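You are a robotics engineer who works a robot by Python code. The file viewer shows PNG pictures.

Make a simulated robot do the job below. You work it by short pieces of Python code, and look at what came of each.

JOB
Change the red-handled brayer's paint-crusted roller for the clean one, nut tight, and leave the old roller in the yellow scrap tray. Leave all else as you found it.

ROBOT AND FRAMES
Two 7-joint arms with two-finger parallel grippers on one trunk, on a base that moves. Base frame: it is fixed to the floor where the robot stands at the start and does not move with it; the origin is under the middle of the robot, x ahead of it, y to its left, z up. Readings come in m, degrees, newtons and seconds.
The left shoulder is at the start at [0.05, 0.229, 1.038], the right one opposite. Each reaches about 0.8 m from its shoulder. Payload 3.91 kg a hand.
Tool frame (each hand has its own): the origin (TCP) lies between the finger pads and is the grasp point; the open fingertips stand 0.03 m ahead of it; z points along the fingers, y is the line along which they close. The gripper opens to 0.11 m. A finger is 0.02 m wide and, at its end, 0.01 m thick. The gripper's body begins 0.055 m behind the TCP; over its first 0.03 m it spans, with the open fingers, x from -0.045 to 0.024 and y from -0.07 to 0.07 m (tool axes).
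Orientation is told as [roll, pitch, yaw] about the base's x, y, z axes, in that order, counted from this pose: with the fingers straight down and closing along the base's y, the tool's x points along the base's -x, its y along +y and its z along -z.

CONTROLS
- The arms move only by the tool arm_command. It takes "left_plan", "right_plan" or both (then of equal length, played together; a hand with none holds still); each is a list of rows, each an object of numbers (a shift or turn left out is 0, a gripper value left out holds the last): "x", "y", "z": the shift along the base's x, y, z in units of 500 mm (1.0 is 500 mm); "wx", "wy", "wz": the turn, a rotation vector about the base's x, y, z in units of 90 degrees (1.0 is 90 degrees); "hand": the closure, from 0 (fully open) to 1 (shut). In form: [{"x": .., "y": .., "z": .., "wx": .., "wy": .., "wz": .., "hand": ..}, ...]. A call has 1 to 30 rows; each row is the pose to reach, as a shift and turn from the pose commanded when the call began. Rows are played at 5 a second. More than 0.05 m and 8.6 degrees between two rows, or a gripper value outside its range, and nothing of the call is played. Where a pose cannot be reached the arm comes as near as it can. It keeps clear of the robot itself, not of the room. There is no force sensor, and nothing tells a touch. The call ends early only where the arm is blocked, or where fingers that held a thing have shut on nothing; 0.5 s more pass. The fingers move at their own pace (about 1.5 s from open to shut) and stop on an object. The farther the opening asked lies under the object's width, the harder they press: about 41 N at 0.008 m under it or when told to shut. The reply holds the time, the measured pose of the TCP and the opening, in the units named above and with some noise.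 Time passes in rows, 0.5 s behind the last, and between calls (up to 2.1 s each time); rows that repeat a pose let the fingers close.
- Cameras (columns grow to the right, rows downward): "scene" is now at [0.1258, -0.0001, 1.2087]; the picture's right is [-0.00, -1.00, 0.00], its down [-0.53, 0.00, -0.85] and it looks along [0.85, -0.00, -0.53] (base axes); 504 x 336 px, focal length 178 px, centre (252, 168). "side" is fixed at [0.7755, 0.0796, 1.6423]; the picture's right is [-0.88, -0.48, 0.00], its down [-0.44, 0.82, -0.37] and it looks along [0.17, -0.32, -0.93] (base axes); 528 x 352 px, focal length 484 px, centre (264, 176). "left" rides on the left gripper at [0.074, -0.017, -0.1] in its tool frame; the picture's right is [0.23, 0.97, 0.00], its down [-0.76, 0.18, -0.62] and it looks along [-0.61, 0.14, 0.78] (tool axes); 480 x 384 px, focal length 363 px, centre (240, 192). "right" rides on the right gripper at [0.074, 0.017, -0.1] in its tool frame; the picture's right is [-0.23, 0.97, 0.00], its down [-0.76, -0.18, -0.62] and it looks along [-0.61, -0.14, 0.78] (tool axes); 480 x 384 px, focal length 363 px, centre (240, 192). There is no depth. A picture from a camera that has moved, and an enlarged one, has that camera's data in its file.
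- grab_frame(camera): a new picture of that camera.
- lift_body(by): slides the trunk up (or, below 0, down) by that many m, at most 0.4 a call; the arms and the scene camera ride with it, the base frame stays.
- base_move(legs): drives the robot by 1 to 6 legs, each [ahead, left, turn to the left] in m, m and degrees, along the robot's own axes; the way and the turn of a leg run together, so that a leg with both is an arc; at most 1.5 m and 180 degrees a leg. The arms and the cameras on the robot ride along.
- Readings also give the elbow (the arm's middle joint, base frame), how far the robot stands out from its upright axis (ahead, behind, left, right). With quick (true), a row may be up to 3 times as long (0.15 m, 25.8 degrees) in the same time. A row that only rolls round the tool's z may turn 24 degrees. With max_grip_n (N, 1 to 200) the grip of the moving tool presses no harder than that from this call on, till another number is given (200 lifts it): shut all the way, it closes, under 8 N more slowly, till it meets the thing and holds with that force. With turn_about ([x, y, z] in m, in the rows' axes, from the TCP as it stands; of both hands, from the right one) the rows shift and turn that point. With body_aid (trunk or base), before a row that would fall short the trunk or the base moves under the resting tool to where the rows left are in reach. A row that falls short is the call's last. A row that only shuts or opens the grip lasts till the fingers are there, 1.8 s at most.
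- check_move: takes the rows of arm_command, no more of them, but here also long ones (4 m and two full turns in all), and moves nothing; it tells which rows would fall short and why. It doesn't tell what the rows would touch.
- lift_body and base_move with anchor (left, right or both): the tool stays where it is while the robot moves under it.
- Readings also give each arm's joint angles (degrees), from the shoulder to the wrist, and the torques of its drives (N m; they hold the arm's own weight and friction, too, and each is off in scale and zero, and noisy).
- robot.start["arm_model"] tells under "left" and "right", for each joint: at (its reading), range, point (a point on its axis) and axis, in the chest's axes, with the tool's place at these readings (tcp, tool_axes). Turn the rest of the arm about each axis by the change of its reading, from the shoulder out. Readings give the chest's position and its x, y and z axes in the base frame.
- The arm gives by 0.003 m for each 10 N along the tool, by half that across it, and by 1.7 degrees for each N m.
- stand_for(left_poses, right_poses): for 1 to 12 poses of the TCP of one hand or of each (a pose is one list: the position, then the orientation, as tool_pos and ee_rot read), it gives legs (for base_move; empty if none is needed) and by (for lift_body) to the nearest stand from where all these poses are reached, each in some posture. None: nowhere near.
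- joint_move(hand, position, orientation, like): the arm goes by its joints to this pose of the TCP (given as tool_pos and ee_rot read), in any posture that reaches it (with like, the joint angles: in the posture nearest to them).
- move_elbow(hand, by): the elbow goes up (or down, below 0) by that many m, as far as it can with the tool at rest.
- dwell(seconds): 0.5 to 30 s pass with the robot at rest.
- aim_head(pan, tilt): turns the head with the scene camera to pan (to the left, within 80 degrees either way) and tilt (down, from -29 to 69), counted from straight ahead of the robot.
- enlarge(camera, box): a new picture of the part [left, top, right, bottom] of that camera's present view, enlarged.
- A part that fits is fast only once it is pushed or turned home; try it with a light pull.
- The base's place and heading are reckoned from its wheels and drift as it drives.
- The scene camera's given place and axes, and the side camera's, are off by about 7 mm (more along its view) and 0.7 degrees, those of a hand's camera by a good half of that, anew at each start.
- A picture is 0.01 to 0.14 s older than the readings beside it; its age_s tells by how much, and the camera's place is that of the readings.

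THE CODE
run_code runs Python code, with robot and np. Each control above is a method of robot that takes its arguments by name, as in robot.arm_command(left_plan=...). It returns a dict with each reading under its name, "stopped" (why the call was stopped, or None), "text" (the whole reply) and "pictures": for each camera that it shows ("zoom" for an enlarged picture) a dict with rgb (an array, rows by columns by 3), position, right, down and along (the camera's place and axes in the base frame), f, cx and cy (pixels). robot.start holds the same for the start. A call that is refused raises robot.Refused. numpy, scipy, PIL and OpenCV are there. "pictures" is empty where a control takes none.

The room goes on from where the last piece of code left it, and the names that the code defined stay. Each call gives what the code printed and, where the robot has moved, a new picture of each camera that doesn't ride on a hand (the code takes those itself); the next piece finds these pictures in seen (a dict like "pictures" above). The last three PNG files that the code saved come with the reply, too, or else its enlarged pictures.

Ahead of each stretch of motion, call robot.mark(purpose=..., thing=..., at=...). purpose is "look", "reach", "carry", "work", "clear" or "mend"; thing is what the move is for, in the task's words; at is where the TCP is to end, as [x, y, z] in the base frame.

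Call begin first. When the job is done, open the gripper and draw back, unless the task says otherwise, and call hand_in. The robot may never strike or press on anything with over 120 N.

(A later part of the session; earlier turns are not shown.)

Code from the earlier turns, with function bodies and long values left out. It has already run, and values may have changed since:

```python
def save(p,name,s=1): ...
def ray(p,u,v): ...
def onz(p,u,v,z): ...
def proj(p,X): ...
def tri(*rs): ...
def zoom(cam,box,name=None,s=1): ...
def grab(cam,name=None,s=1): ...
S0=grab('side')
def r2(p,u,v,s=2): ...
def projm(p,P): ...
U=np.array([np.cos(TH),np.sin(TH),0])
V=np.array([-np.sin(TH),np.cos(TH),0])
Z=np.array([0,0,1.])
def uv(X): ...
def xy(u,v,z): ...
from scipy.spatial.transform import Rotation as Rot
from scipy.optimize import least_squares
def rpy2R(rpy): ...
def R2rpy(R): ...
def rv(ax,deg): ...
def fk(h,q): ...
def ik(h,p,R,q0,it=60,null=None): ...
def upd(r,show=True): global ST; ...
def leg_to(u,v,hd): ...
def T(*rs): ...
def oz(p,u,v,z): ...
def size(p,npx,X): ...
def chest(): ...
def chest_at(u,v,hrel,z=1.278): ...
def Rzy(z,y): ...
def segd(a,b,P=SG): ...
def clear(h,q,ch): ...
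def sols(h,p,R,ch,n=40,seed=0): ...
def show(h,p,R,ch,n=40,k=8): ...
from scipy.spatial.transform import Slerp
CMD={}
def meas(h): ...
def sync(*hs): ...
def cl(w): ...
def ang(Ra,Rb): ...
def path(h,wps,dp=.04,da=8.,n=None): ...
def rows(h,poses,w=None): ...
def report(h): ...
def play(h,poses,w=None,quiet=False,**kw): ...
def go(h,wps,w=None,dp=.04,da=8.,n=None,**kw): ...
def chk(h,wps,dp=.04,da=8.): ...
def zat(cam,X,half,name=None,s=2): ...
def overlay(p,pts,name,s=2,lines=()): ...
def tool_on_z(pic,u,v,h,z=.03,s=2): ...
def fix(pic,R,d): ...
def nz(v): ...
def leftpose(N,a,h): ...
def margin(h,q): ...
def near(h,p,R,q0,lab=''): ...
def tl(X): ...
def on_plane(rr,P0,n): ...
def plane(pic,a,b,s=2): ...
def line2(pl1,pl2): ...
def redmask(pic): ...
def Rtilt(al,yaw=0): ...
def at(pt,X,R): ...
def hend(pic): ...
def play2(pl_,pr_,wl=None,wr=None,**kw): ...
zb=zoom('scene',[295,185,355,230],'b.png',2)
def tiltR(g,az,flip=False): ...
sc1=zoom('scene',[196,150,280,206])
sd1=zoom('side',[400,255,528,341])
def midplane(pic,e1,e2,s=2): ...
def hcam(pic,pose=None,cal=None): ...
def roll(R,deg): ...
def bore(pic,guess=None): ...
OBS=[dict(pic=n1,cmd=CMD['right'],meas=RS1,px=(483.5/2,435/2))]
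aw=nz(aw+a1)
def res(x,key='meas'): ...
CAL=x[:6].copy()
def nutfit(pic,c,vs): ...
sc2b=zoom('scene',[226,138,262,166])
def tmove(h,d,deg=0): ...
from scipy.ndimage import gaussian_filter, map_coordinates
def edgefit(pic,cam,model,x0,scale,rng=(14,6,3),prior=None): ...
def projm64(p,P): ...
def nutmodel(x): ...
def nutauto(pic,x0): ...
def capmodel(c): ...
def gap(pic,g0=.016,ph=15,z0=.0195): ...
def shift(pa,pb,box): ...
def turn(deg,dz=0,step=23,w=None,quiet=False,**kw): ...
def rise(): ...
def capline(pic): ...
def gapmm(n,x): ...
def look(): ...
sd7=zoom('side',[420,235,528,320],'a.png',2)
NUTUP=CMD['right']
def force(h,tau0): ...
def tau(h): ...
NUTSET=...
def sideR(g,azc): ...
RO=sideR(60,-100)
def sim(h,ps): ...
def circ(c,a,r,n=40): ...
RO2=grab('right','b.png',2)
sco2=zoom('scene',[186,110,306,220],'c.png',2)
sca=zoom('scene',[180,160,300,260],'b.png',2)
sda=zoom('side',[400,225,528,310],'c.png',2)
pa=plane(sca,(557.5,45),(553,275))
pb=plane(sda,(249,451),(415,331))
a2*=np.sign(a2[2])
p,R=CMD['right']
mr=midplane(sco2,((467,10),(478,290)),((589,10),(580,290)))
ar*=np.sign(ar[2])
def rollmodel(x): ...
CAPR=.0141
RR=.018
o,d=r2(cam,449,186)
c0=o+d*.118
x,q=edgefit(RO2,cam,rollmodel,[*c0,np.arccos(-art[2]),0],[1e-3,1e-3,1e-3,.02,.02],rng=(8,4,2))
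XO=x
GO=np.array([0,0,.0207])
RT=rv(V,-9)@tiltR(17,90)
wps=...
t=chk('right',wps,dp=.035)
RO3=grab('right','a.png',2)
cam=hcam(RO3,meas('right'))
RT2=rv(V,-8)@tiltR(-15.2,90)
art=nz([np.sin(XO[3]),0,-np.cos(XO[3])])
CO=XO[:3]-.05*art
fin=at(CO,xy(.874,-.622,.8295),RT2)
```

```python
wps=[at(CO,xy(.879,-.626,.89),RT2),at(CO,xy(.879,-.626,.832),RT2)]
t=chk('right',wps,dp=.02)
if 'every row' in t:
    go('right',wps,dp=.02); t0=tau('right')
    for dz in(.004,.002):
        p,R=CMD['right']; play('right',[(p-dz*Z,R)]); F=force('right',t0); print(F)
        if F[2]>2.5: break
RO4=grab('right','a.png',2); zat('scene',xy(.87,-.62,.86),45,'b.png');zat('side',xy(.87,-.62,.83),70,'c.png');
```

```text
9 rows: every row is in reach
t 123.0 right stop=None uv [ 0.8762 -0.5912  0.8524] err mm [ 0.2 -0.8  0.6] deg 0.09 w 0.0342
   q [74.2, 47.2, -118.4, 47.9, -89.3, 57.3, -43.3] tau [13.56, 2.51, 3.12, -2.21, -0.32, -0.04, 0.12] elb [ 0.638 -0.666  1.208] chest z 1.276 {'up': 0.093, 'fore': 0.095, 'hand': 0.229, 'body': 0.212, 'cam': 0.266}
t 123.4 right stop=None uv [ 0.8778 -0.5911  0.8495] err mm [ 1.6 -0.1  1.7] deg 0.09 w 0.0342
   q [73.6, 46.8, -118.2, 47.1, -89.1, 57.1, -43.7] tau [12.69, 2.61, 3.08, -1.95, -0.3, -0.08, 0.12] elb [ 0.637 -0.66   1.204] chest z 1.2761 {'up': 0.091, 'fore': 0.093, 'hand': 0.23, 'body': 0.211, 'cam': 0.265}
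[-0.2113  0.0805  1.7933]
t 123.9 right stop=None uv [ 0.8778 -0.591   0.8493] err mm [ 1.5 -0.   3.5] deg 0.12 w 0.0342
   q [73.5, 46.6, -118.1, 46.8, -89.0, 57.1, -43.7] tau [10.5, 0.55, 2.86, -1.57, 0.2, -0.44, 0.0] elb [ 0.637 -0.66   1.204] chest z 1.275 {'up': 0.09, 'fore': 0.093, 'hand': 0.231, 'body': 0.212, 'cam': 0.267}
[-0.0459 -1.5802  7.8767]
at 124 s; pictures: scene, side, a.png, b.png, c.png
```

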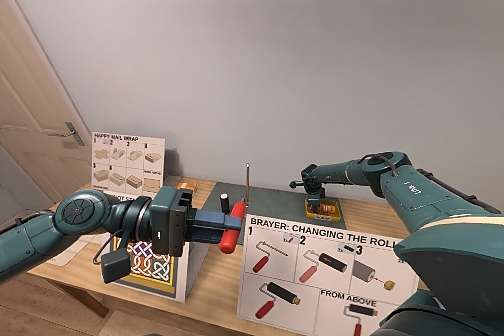

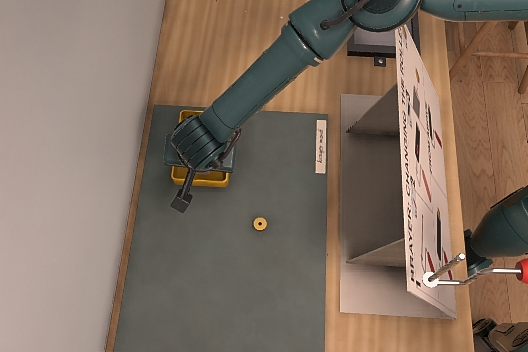

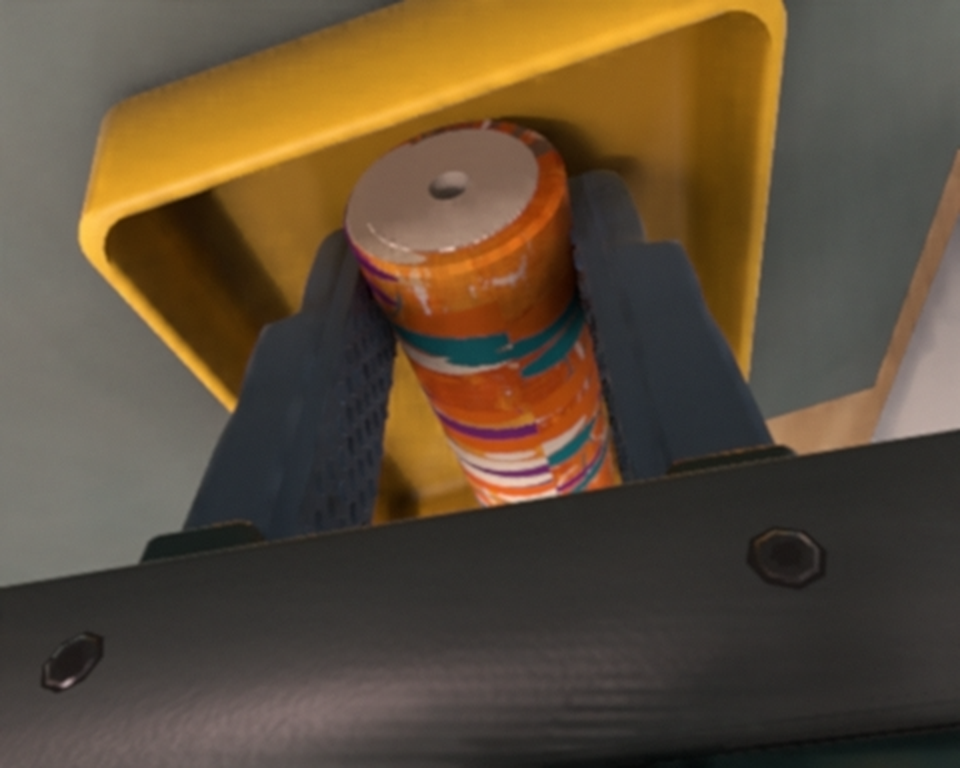

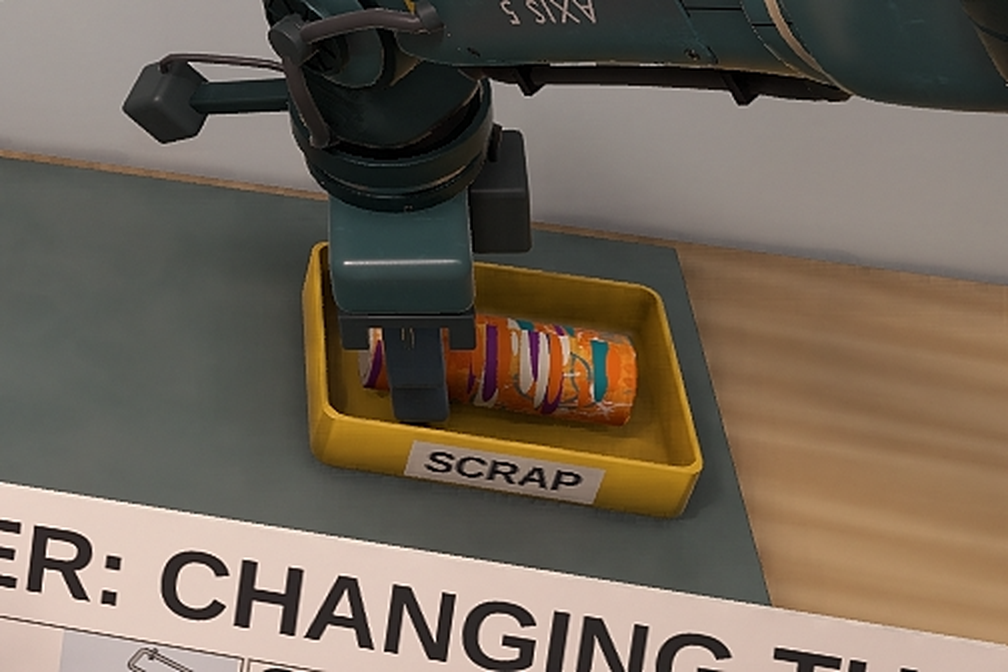

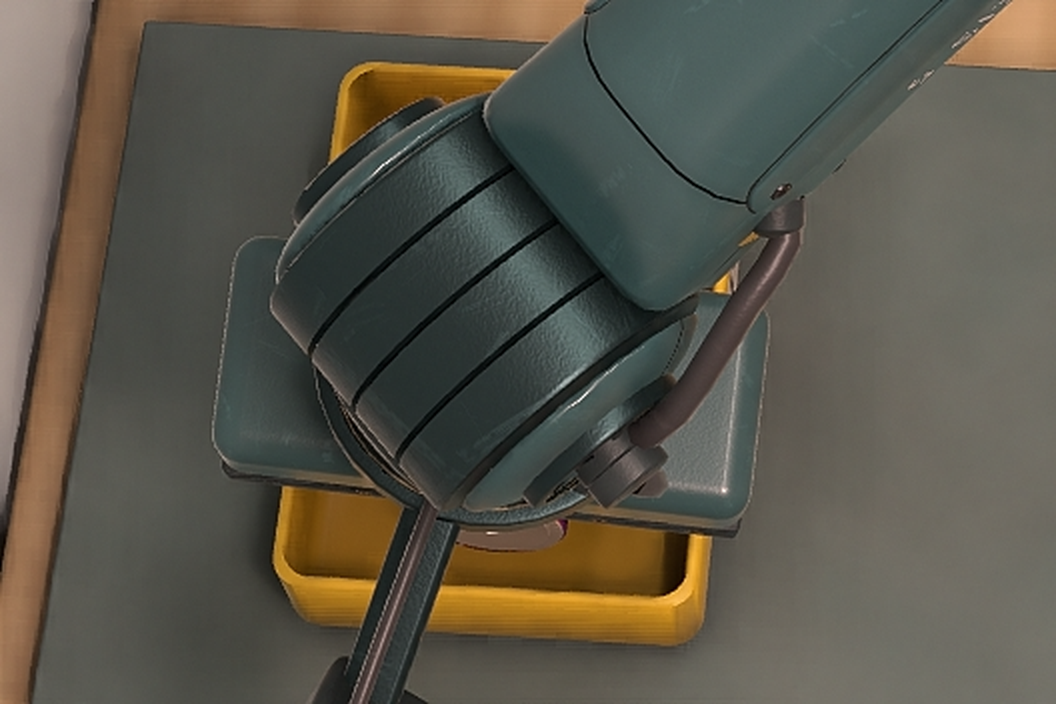

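```python
p,R=CMD['right']
robot.mark(purpose='clear',thing='old roller',at=list(p+.09*Z))
play('right',[(p+.003*Z,R)]*2,w=[None,.054],quiet=True)
RC=tiltR(48,85); GC=np.array([0,0,.008]); CT=xy(.787,-.204,.9075); PC=CT-.022*Z-RC@GC
robot.mark(purpose='reach',thing='clean roller',at=list(PC))
wps=[(p+.075*Z-.008*U,R),(xy(.82,-.42,.99),Slerp([0,1],Rot.from_matrix([R,RC]))(.6).as_matrix()),(PC-.065*RC[:,2],RC)]
sim('right',path('right',wps+[(PC,RC)])); t=chk('right',wps)
if 'every row' in t:
    ps=path('right',wps); play('right',ps,w=[.054 if i<5 else .066 for i in range(len(ps))])
RC1=grab('right'); cam=hcam(RC1,CMD['right']); overlay(cam,[CT],'a.png',lines=[circ(CT,Z,.0175),circ(CT-.1*Z,Z,.0175)])
tipS=zoom('scene',[206,155,290,211],'b.png',2); tipD=zoom('side',[404,240,492,299],'c.png',2)
```

```text
0 [ 0.875 -0.59   0.873] [  78.   50. -119.   53.  -91.   59.  -41.] 0.0 0.109 0.284
3 [ 0.865 -0.586  0.933] [  87.   58. -119.   67.  -93.   64.  -39.] 0.0 0.14 0.289
6 [ 0.838 -0.496  0.979] [  90.   62. -112.   77.  -84.   58.  -36.] 0.0 0.15 0.267
9 [ 0.808 -0.377  0.985] [  84.   56. -105.   79.  -75.   42.  -34.] 0.0 0.133 0.242
12 [ 0.784 -0.283  0.948] [ 72.  46. -98.  72. -66.  27. -41.] 0.0 0.093 0.242
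15 [ 0.784 -0.225  0.907] [ 64.  33. -89.  55. -59.  27. -55.] 0.0 0.046 0.204
16 [ 0.786 -0.21   0.891] [ 62.  28. -87.  47. -57.  28. -60.] 0.0 0.03 0.197
15 rows: every row is in reach
t 128.2 right stop=None uv [ 0.7824 -0.258   0.9361] err mm [0.1 0.1 1.8] deg 0.35 w 0.0664
   q [68.0, 42.1, -93.5, 67.0, -61.5, 25.5, -48.4] tau [15.12, 2.72, 6.14, 0.31, 0.12, -0.51, 0.1] elb [ 0.635 -0.637  1.181] chest z 1.276 {'up': 0.073, 'fore': 0.075, 'hand': 0.146, 'body': 0.135, 'cam': 0.19}
at 128 s; pictures: scene, side, a.png, b.png, c.png
```

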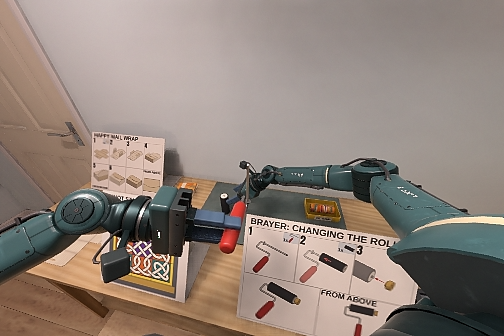

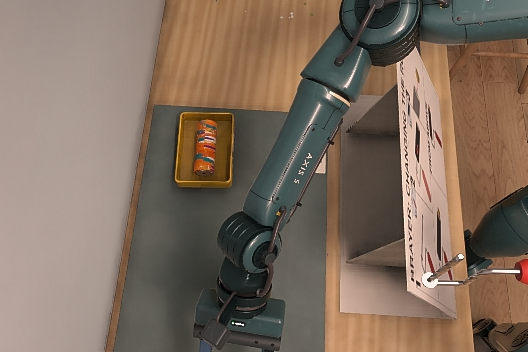

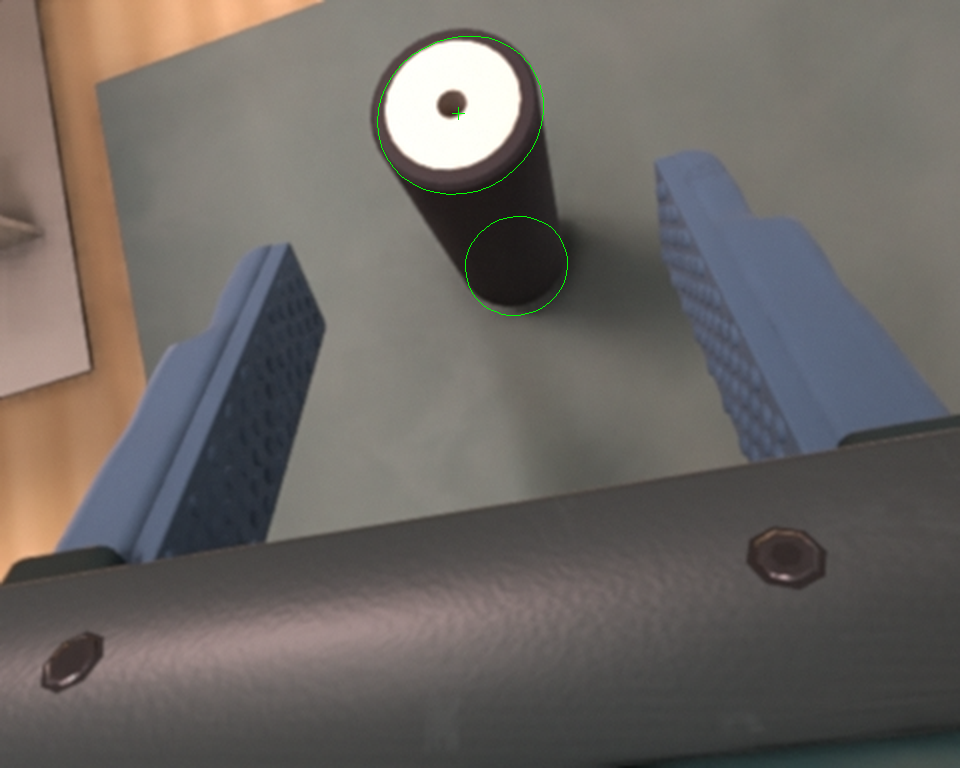

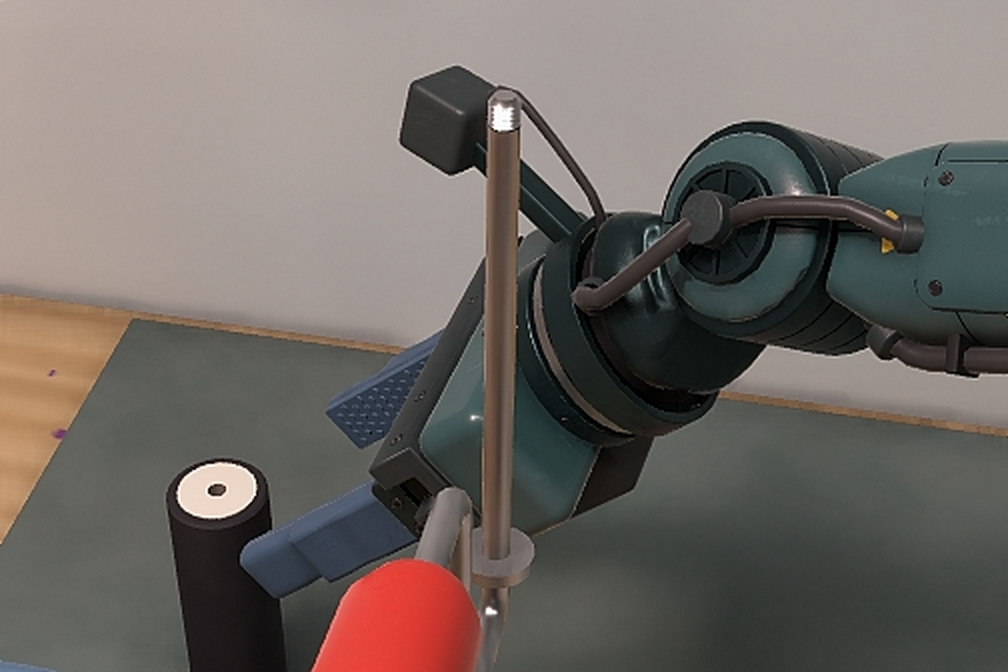

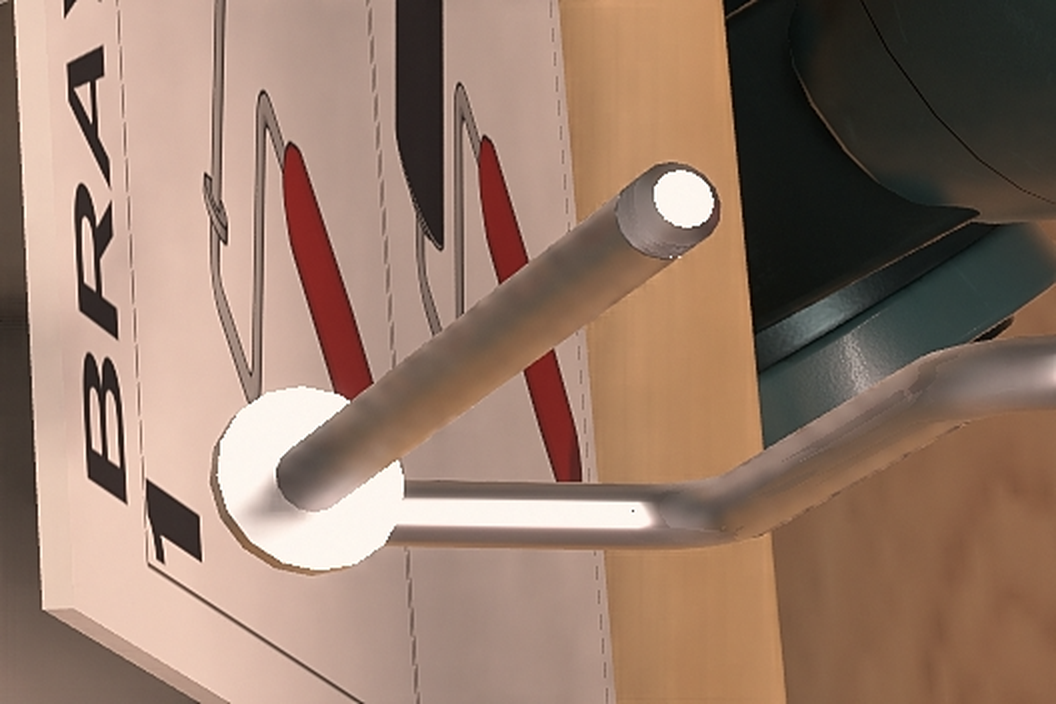

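```python
upd(robot.move_elbow(hand='right',by=.045),False); report('right')
RR=.0175
def rollfit(x0,name=None,box=None):
    pic=grab('right') if box is None else zoom('right',box); cam=hcam(pic)
    x,q=edgefit(pic,cam,rollmodel,x0,[1e-3,1e-3,1e-3,.02,.02],rng=(9,5,2.5,2)); print('roller top in tool',np.round(x[:3]*1e3,2),'angles',np.round(np.degrees(x[3:]),2),q)
    if name: overlay(cam,rollmodel(x)[0][::3],name)
    return x
p,R=CMD['right']; x=rollfit([*(R.T@(CT-p)+[.001,-.001,.001]),np.radians(48),0],'a.png',[150,0,330,160])
CTm=p+R@x[:3]; print(uv(CTm))
PC=CTm-.022*Z-RC@GC
if np.linalg.norm(CTm-CT)<.008:
    go('right',[(PC,RC)],w=.052,n=5)
    x=rollfit([*(RC.T@(CTm-PC)),np.radians(48),0],'b.png',[130,60,350,236])
```

```text
t 129.3 right stop=None uv [ 0.7827 -0.2585  0.9362] err mm [ 0.6 -0.2  1.9] deg 0.33 w 0.0664
   q [79.9, 39.6, -116.2, 66.8, -29.5, 18.3, -67.2] tau [14.7, 0.33, 5.61, -0.94, 0.1, -0.23, 0.1] elb [ 0.645 -0.617  1.225] chest z 1.2776 {'up': 0.112, 'fore': 0.1, 'hand': 0.145, 'body': 0.134, 'cam': 0.189}
roller top in tool [18.71 -1.37 58.88] angles [48.79 -0.25] (95, 132)
[ 0.7858 -0.2019  0.9089]
t 130.6 right stop=None uv [ 0.787  -0.2077  0.8921] err mm [ 1.5  0.8 -0.1] deg 0.35 w 0.0523
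   q [70.5, 26.5, -108.5, 46.4, -28.0, 23.4, -72.5] tau [15.95, 1.56, 4.45, -0.52, 0.23, -0.31, 0.11] elb [ 0.622 -0.555  1.177] chest z 1.2776 {'up': 0.063, 'fore': 0.059, 'hand': 0.156, 'body': 0.167, 'cam': 0.196}
roller top in tool [15.34 -1.44 -7.39] angles [48.33 -0.57] (67, 132)
at 131 s; pictures: scene, side, a.png, b.png
```

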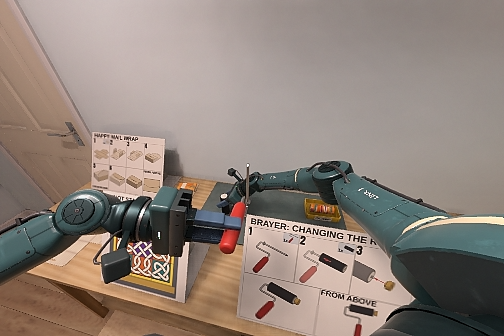

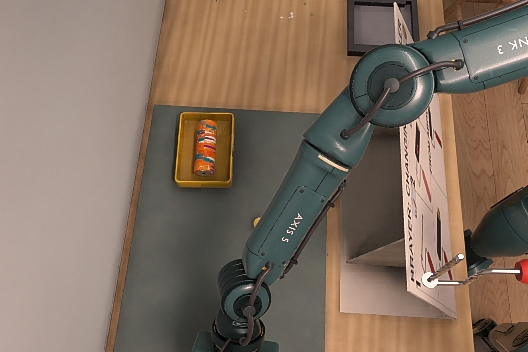

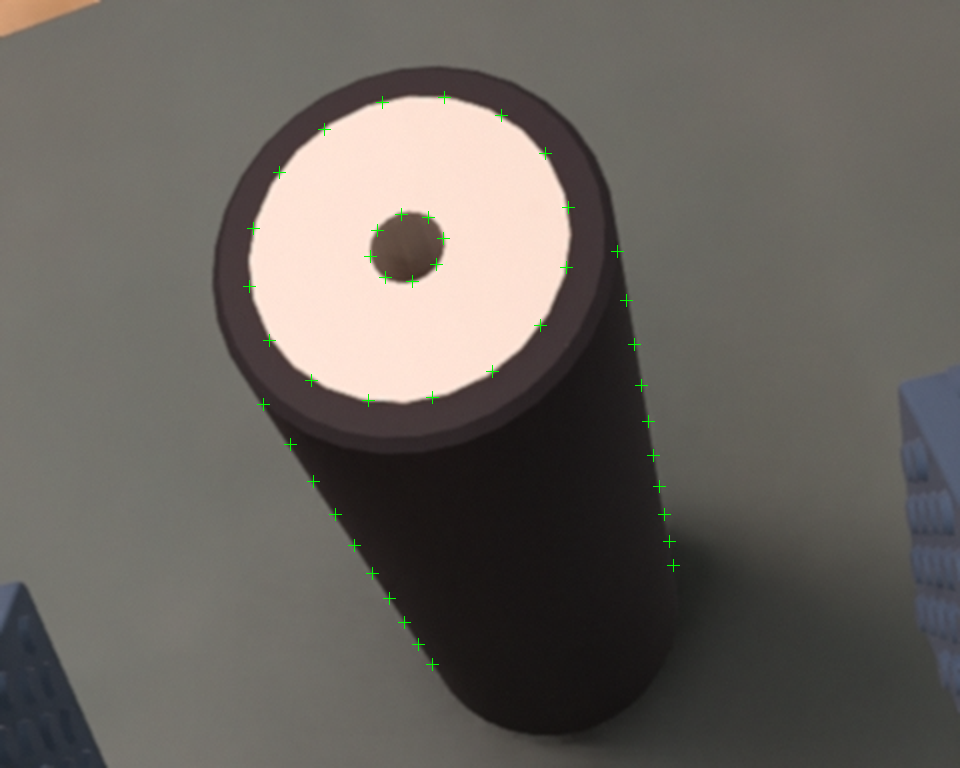

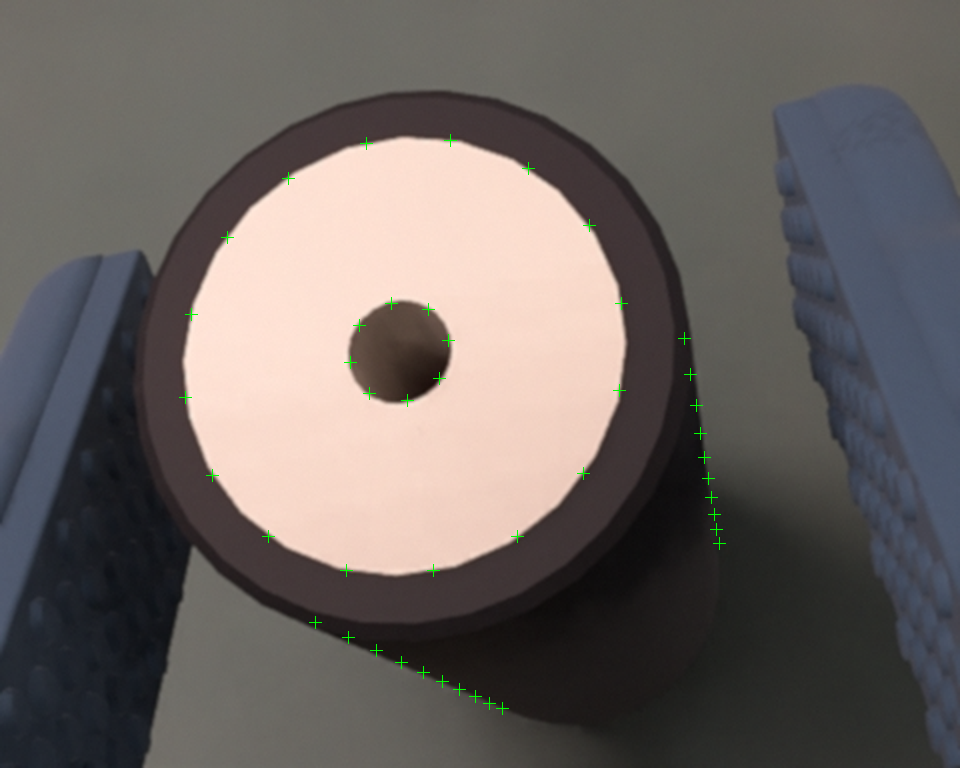

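```python
ps=tmove('right',[0,-.0014,0]); play('right',[ps,ps],w=[None,0])
XC=rollfit([.0155,0,-.0073,np.radians(48),0],'a.png',[130,60,350,236])
def adj(pic,c):
    D=Rot.from_rotvec(c[3:]).as_matrix(); q=dict(pic); q.update(position=np.array(pic['position'])+c[:3],right=D@pic['right'],down=D@pic['down'],along=D@pic['along']); return q
def calib(data):
    def f(c):
        out=[*(c[:3]/.009),*(c[3:]/np.radians(.8))]
        for pic,u,v,X,sg in data:
            o,d=r2(adj(pic,c),u,v); out+=list(np.cross(X-o,d)/sg)
        return out
    s=least_squares(f,np.zeros(6),x_scale=1e-2); print(round(s.cost,2),s.x[:3]*1e3,np.degrees(s.x[3:])); return s.x
p3,R3_=OBS[2]['cmd']; Nn=p3+R3_@np.array([.0016,.0007,.0501])
print(sc1['position'],tipS['position'],sc1['along'],tipS['along'])
def same(pic,ref):
    q=dict(pic); q.update({k:ref[k] for k in('position','right','down','along')}); return q
CS=calib([(sc1,524,114,Nn,.0004),(same(tipS,sc1),216.5,490,CTm,.0015),(same(zb,sc1),705,197,xy(.9895,-.7191,.8075),.002),(same(sc2b,sc1),249,164,p3+R3_@np.array([-.0095,-.026,.0299]),.0005),(same(sc2b,sc1),451,181,p3+R3_@np.array([.0095,-.026,.0299]),.0005)])
CDs=calib([(sd1,615,160,Nn,.0004),(sd7,697,197,NUTUP[0]+NUTUP[1]@np.array([0,0,.0196]),.001),(S0,520,448,NUTSET[0]+NUTSET[1]@np.array([0,0,.018]),.002),(S0,308,210,xy(.9895,-.7191,.8075),.003)])
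def SC(pic): return adj(same(pic,sc1),CS)
def SD(pic): return adj(pic,CDs)
TIP,e1=tri(r2(SC(tipS),504.5,94),r2(SD(tipD),683,198)); COL,e2=tri(r2(SC(tipS),499,551),r2(SD(tipD),310,479))
AX=nz(TIP-COL); print(uv(TIP),e1,uv(COL),e2,uv(AX),np.linalg.norm(TIP-COL))
```

```text
t 131.5 right stop=None uv [ 0.7859 -0.2081  0.8914] err mm [ 2.   0.4 -0.8] deg 0.29 w 0.0352
   q [70.6, 26.8, -108.7, 47.2, -28.1, 22.8, -72.1] tau [15.85, 1.38, 4.21, -0.17, 0.24, -0.23, 0.07] elb [ 0.626 -0.557  1.173] chest z 1.2776 {'up': 0.064, 'fore': 0.06, 'hand': 0.155, 'body': 0.166, 'cam': 0.195}
roller top in tool [16.26 -0.08 -7.54] angles [48.95 -1.65] (75, 132)
[ 0.4314 -0.2769  1.4427] [ 0.4315 -0.277   1.4414] [ 0.6503  0.4976 -0.574 ] [ 0.6502  0.4976 -0.574 ]
1.12 [-2.8186 -2.0819 -3.4579] [-0.039  -0.1084 -0.2533]
1.36 [ 6.2588 -2.1227 -6.2702] [-0.1004 -0.0581  0.3647]
[ 0.5812 -0.3577  1.2296] [7.343438584711228e-05, 7.343438584714995e-05] [ 0.5738 -0.3567  1.1223] [0.0004962634993381776, 0.0004962634993381628] [ 0.0692 -0.0095  0.9976] 0.10761824222928869
at 132 s; pictures: scene, side, a.png
```

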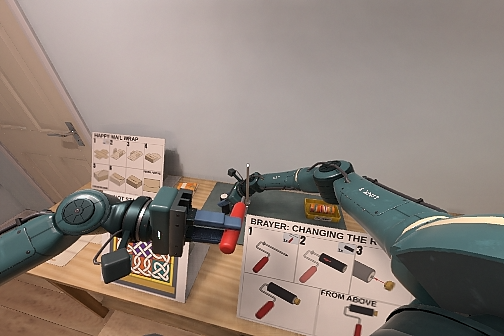

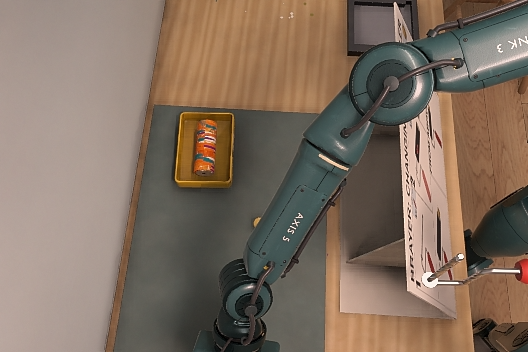

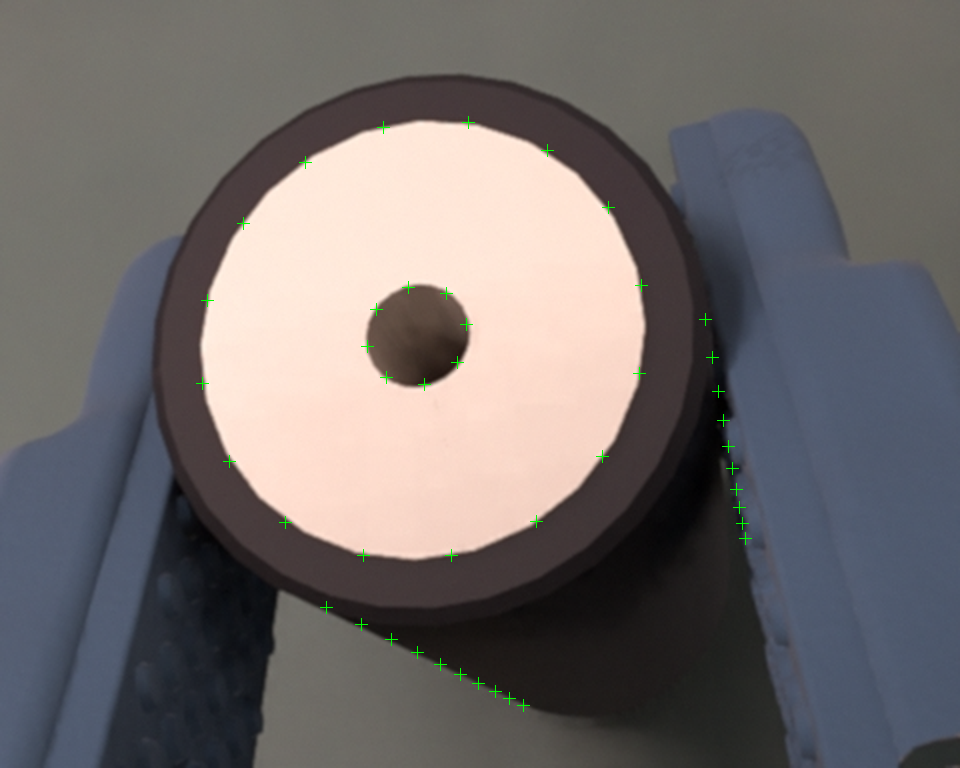

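```python
art=nz([np.sin(np.radians(48.3)),0,-np.cos(np.radians(48.3))]); BT=np.array([.0162,0,-.0075])-.1*art
def align(a,b): return Rot.from_rotvec(nz(np.cross(a,b))*np.arccos(np.clip(a@b,-1,1))).as_matrix()
RI=tiltR(48.3,98); RI=align(RI@art,AX)@RI
wps=[at(BT,xy(.785,-.205,.90),RC),at(BT,xy(.735,-.27,1.16),Slerp([0,1],Rot.from_matrix([RC,RI]))(.5).as_matrix()),at(BT,xy(.65,-.33,1.265),RI),at(BT,TIP+.022*AX,RI)]
robot.mark(purpose='carry',thing='clean roller',at=list(wps[-1][0]))
t=chk('right',wps,dp=.035)
if 'every row' in t: go('right',wps,dp=.035)
XC2=rollfit(XC,None,[130,60,350,236])
iS=zoom('scene',[194,105,302,177],'a.png',2); iS2=zoom('scene',[206,130,290,186],'b.png',2); iD=zoom('side',[420,205,528,290],'c.png',2)
```

```text
17 rows: every row is in reach
t 135.4 right stop=None uv [ 0.589  -0.3634  1.3339] err mm [-0.4  0.3 -0.3] deg 0.35 w 0.0351
   q [146.4, 67.4, -119.0, 117.2, -46.5, 55.1, -14.3] tau [7.69, -6.0, 5.67, -3.02, 0.3, -0.8, 0.05] elb [ 0.575 -0.794  1.384] chest z 1.2776 {'up': 0.237, 'fore': 0.269, 'hand': 0.27, 'body': 0.268, 'cam': 0.36}
roller top in tool [16.14 -0.12 -7.25] angles [48.73 -1.3 ] (72, 132)
at 135 s; pictures: scene, side, a.png, b.png, c.png
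```

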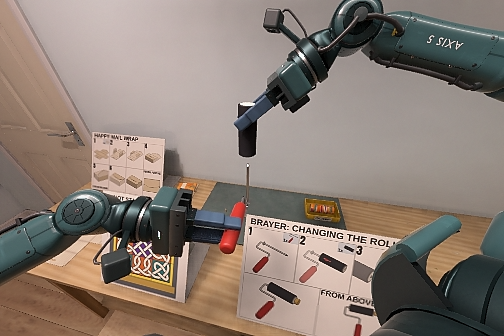

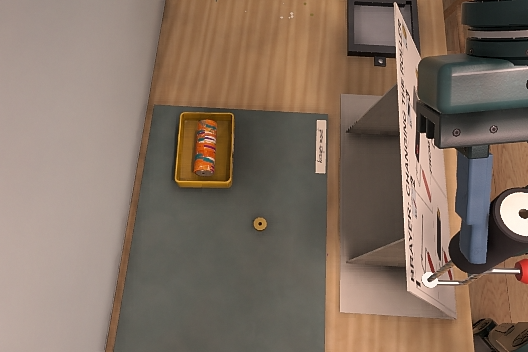

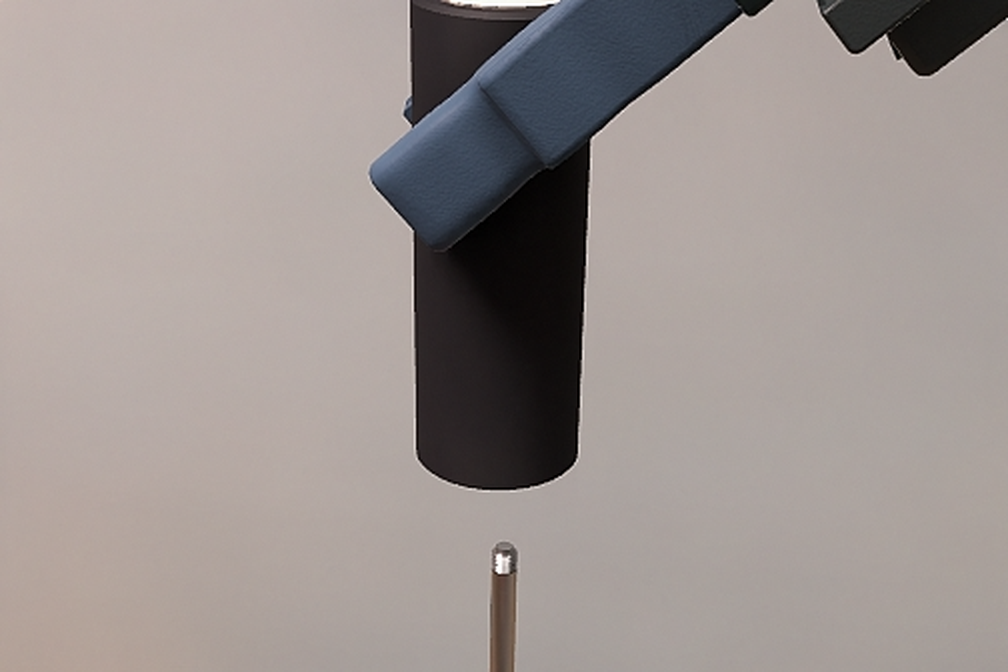

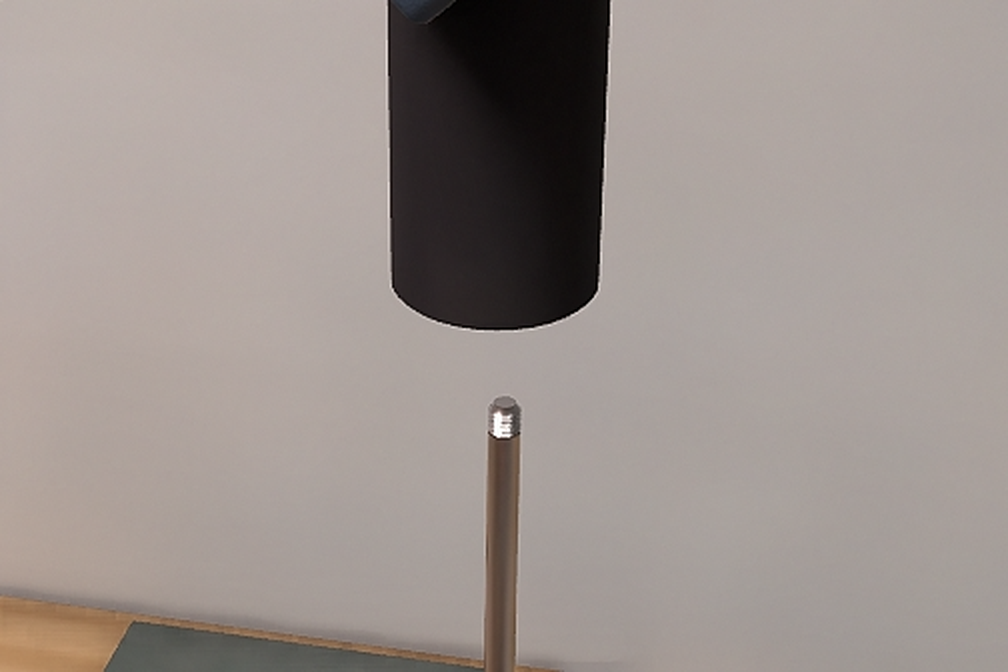

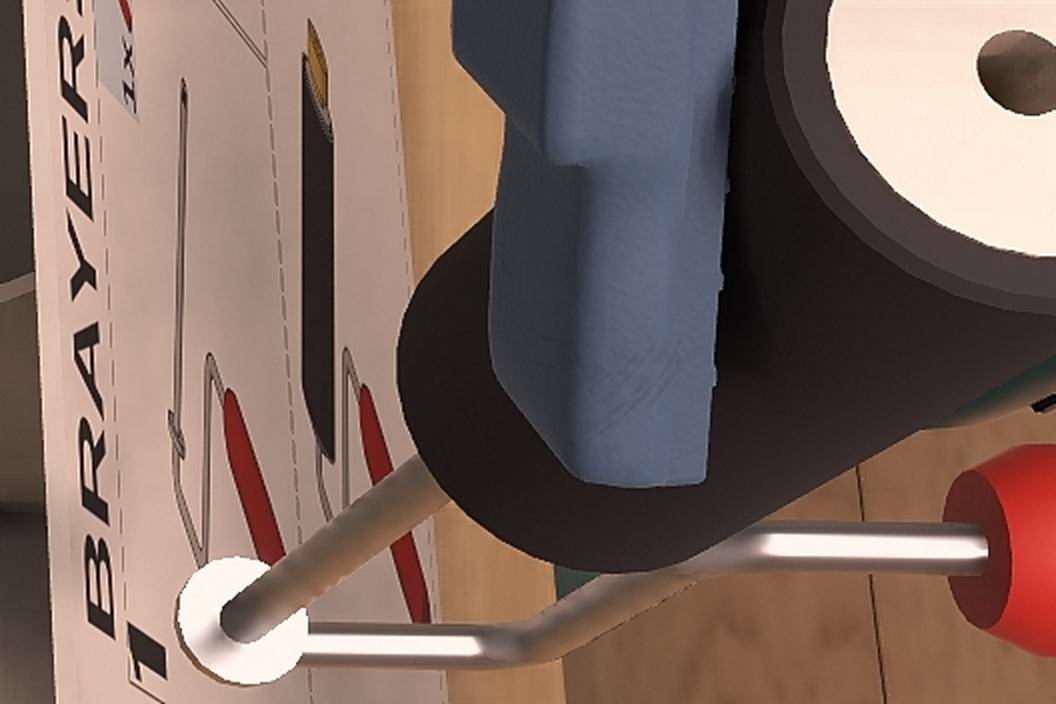

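```python
def cylpts(x,o,arc,sil,top=False):
    c=x[:3]; a=nz(AX+x[3]*U+x[4]*V); r=x[5]; w=o-c; w=w-a*(w@a); dist=np.linalg.norm(w); w/=dist; sd=np.cross(a,w); k=r/dist
    t=np.radians(np.linspace(*arc,40))[:,None]; P=[c+r*(np.cos(t)*w+np.sin(t)*sd)];Tn=[-np.sin(t)*w+np.cos(t)*sd]
    for sg,s0,s1 in sil:
        s=np.linspace(s0,s1,25)[:,None]; P.append(c+s*a+r*(k*w+sg*np.sqrt(1-k*k)*sd)); Tn.append(np.tile(a,(25,1)))
    return np.vstack(P),np.vstack(Tn)
def multifit(views,x0,scale,rng=(10,5,2.5,2)):
    ims=[gaussian_filter(np.asarray(c['rgb']).astype(float),(.8,.8,0)) for c,m in views]; x=np.array(x0,float)
    def px(x,c,m):
        P,Tn=m(x); A=np.stack(projm64(c,P),1); t=np.stack(projm64(c,P+1e-5*Tn),1)-A; t/=np.linalg.norm(t,axis=1)[:,None]; return A,np.stack([-t[:,1],t[:,0]],1)
    for rg in rng:
        TG=[]
        for a,(c,m) in zip(ims,views):
            A,n=px(x,c,m); ss=np.arange(-rg,rg+.01,.125); Q=A[:,None]+ss[None,:,None]*n[:,None]
            pr=np.stack([map_coordinates(a[...,k],[Q[...,1]-.5,Q[...,0]-.5],order=3,mode='nearest') for k in range(3)],-1)
            g=np.linalg.norm(np.gradient(pr,axis=1),axis=2)*8; k=g.argmax(1); TG.append((A+ss[k][:,None]*n,n,g.max(1)>5))
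        f=lambda y:np.concatenate([((px(y,c,m)[0]-tg)*n).sum(1)[ok] for (c,m),(tg,n,ok) in zip(views,TG)])
        s=least_squares(f,x,loss='cauchy',f_scale=max(.4,rg/6),x_scale=scale); x=s.x
    return x,(int((np.abs(f(x))<.6).sum()),len(f(x)))
def rollerpose(iS,iD,show=True):
    p,R=CMD['right']; cs,cd=SC(iS),SD(iD)
    ms=lambda x:cylpts(x,cs['position'],(-75,75),[(-1,.003,.05),(1,.003,.065)]); md=lambda x:cylpts(x,cd['position'],(-70,70),[(1,.003,.035)])
    x,q=multifit([(cs,ms),(cd,md)],[*(p+R@BT+.001*AX),0,0,.0178],[1e-3]*3+[.01,.01,1e-3])
    if show: overlay(cs,ms(x)[0][::3],'a.png'); overlay(cd,md(x)[0][::3],'c.png')
    d=x[:3]-TIP; print('rim above tip',round(d@AX*1e3,2),'lateral',np.round(uv(d-AX*(d@AX))*1e3,2),'tilt deg',np.round(np.degrees(x[3:5]),2),'r',round(x[5]*1e3,2),q); return x
x=rollerpose(iS,iD)
tp=on_plane(r2(SD(iD),1023,73),x[:3]+.0995*AX,AX); d=tp-TIP; print('top lateral',uv(d-AX*(d@AX))*1e3)
print('tip now',2*proj(SC(iS2),TIP),2*proj(SD(iD),COL))
```

```text
code69:6: RuntimeWarning: invalid value encountered in sqrt
  s=np.linspace(s0,s1,25)[:,None]; P.append(c+s*a+r*(k*w+sg*np.sqrt(1-k*k)*sd)); Tn.append(np.tile(a,(25,1)))
rim above tip 23.0 lateral [-1.01  1.6   0.09] tilt deg [-0.85 -0.18] r 17.82 (152, 155)
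top lateral [-0.8458  1.5875  0.0738]
tip now [504.0767 394.1481] [240.7221 618.4773]
at 135 s; pictures: a.png, c.png
```

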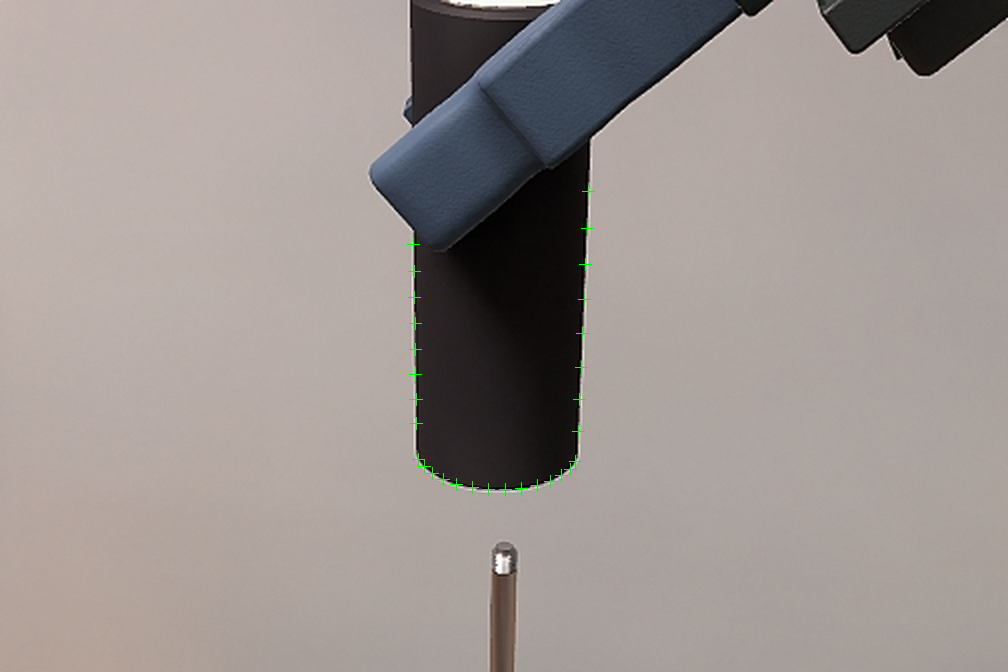

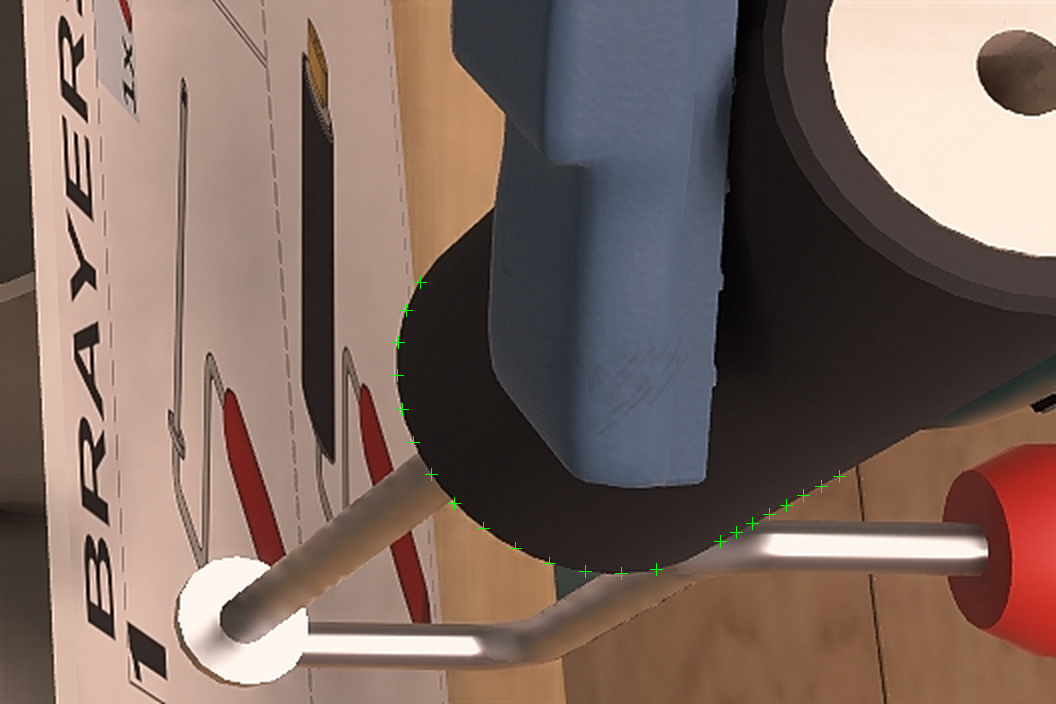

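```python
tS=zoom('scene',[206,155,290,211]); tD=zoom('side',[404,240,492,299])
dS=shift(tipS,tS,(232,275,270,320)); dD=shift(tipD,tD,(110,195,260,285)); print(dS,dD)
TIP,e1=tri(r2(SC(iS2),504.5,402),r2(SD(tipD),683+2*dD[0][0],198+2*dD[0][1])); COL,e2=tri(r2(SC(tipS),499+2*dS[0][0],551+2*dS[0][1]),r2(SD(tipD),310+2*dD[0][0],479+2*dD[0][1]))
AX0=AX; AX=nz(TIP-COL); print(uv(TIP),e1,uv(COL),e2,uv(AX),np.linalg.norm(TIP-COL))
x=rollerpose(iS,iD,False)
p,R=CMD['right']; d=TIP+.0045*AX-x[:3]
robot.mark(purpose='work',thing='clean roller',at=list(p+d-.11*AX))
go('right',[(p+d,R)],n=4)
iS=zoom('scene',[194,110,302,182]); iD=zoom('side',[420,205,528,290]); x=rollerpose(iS,iD)
tS2=zoom('scene',[206,155,290,211],'b.png',2); print(shift(tS,tS2,(232,275,270,320)),shift(tD,zoom('side',[404,240,492,299]),(110,195,200,285)))
```

```text
(array([-0.0501,  2.7153]), 0.9339978098869324) (array([ 0.6514, -1.0846]), 0.9819385409355164)
[ 0.5806 -0.358   1.2284] [9.070211911442263e-05, 9.070211911452827e-05] [ 0.5733 -0.3569  1.1213] [0.0003435908262704971, 0.00034359082627051534] [ 0.0681 -0.0101  0.9976] 0.10736702122527839
rim above tip 24.26 lateral [-0.44  1.93  0.05] tilt deg [-0.73 -0.14] r 17.82 (153, 155)
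t 136.7 right stop=None uv [ 0.5892 -0.3657  1.3152] err mm [0.9 0.3 0.8] deg 0.35 w 0.0351
   q [144.9, 69.0, -119.9, 119.5, -48.6, 53.3, -14.4] tau [7.45, -6.03, 5.88, -2.7, 0.19, -0.99, 0.06] elb [ 0.576 -0.798  1.376] chest z 1.2776 {'up': 0.232, 'fore': 0.26, 'hand': 0.251, 'body': 0.249, 'cam': 0.341}
rim above tip 5.71 lateral [ 0.57  0.42 -0.03] tilt deg [-1.1  -0.26] r 17.85 (139, 151)
(array([-0.0126, -0.0257]), 0.9957160949707031) (array([-0.4919,  0.0242]), 0.9768483638763428)
at 137 s; pictures: scene, side, a.png, c.png, b.png
```

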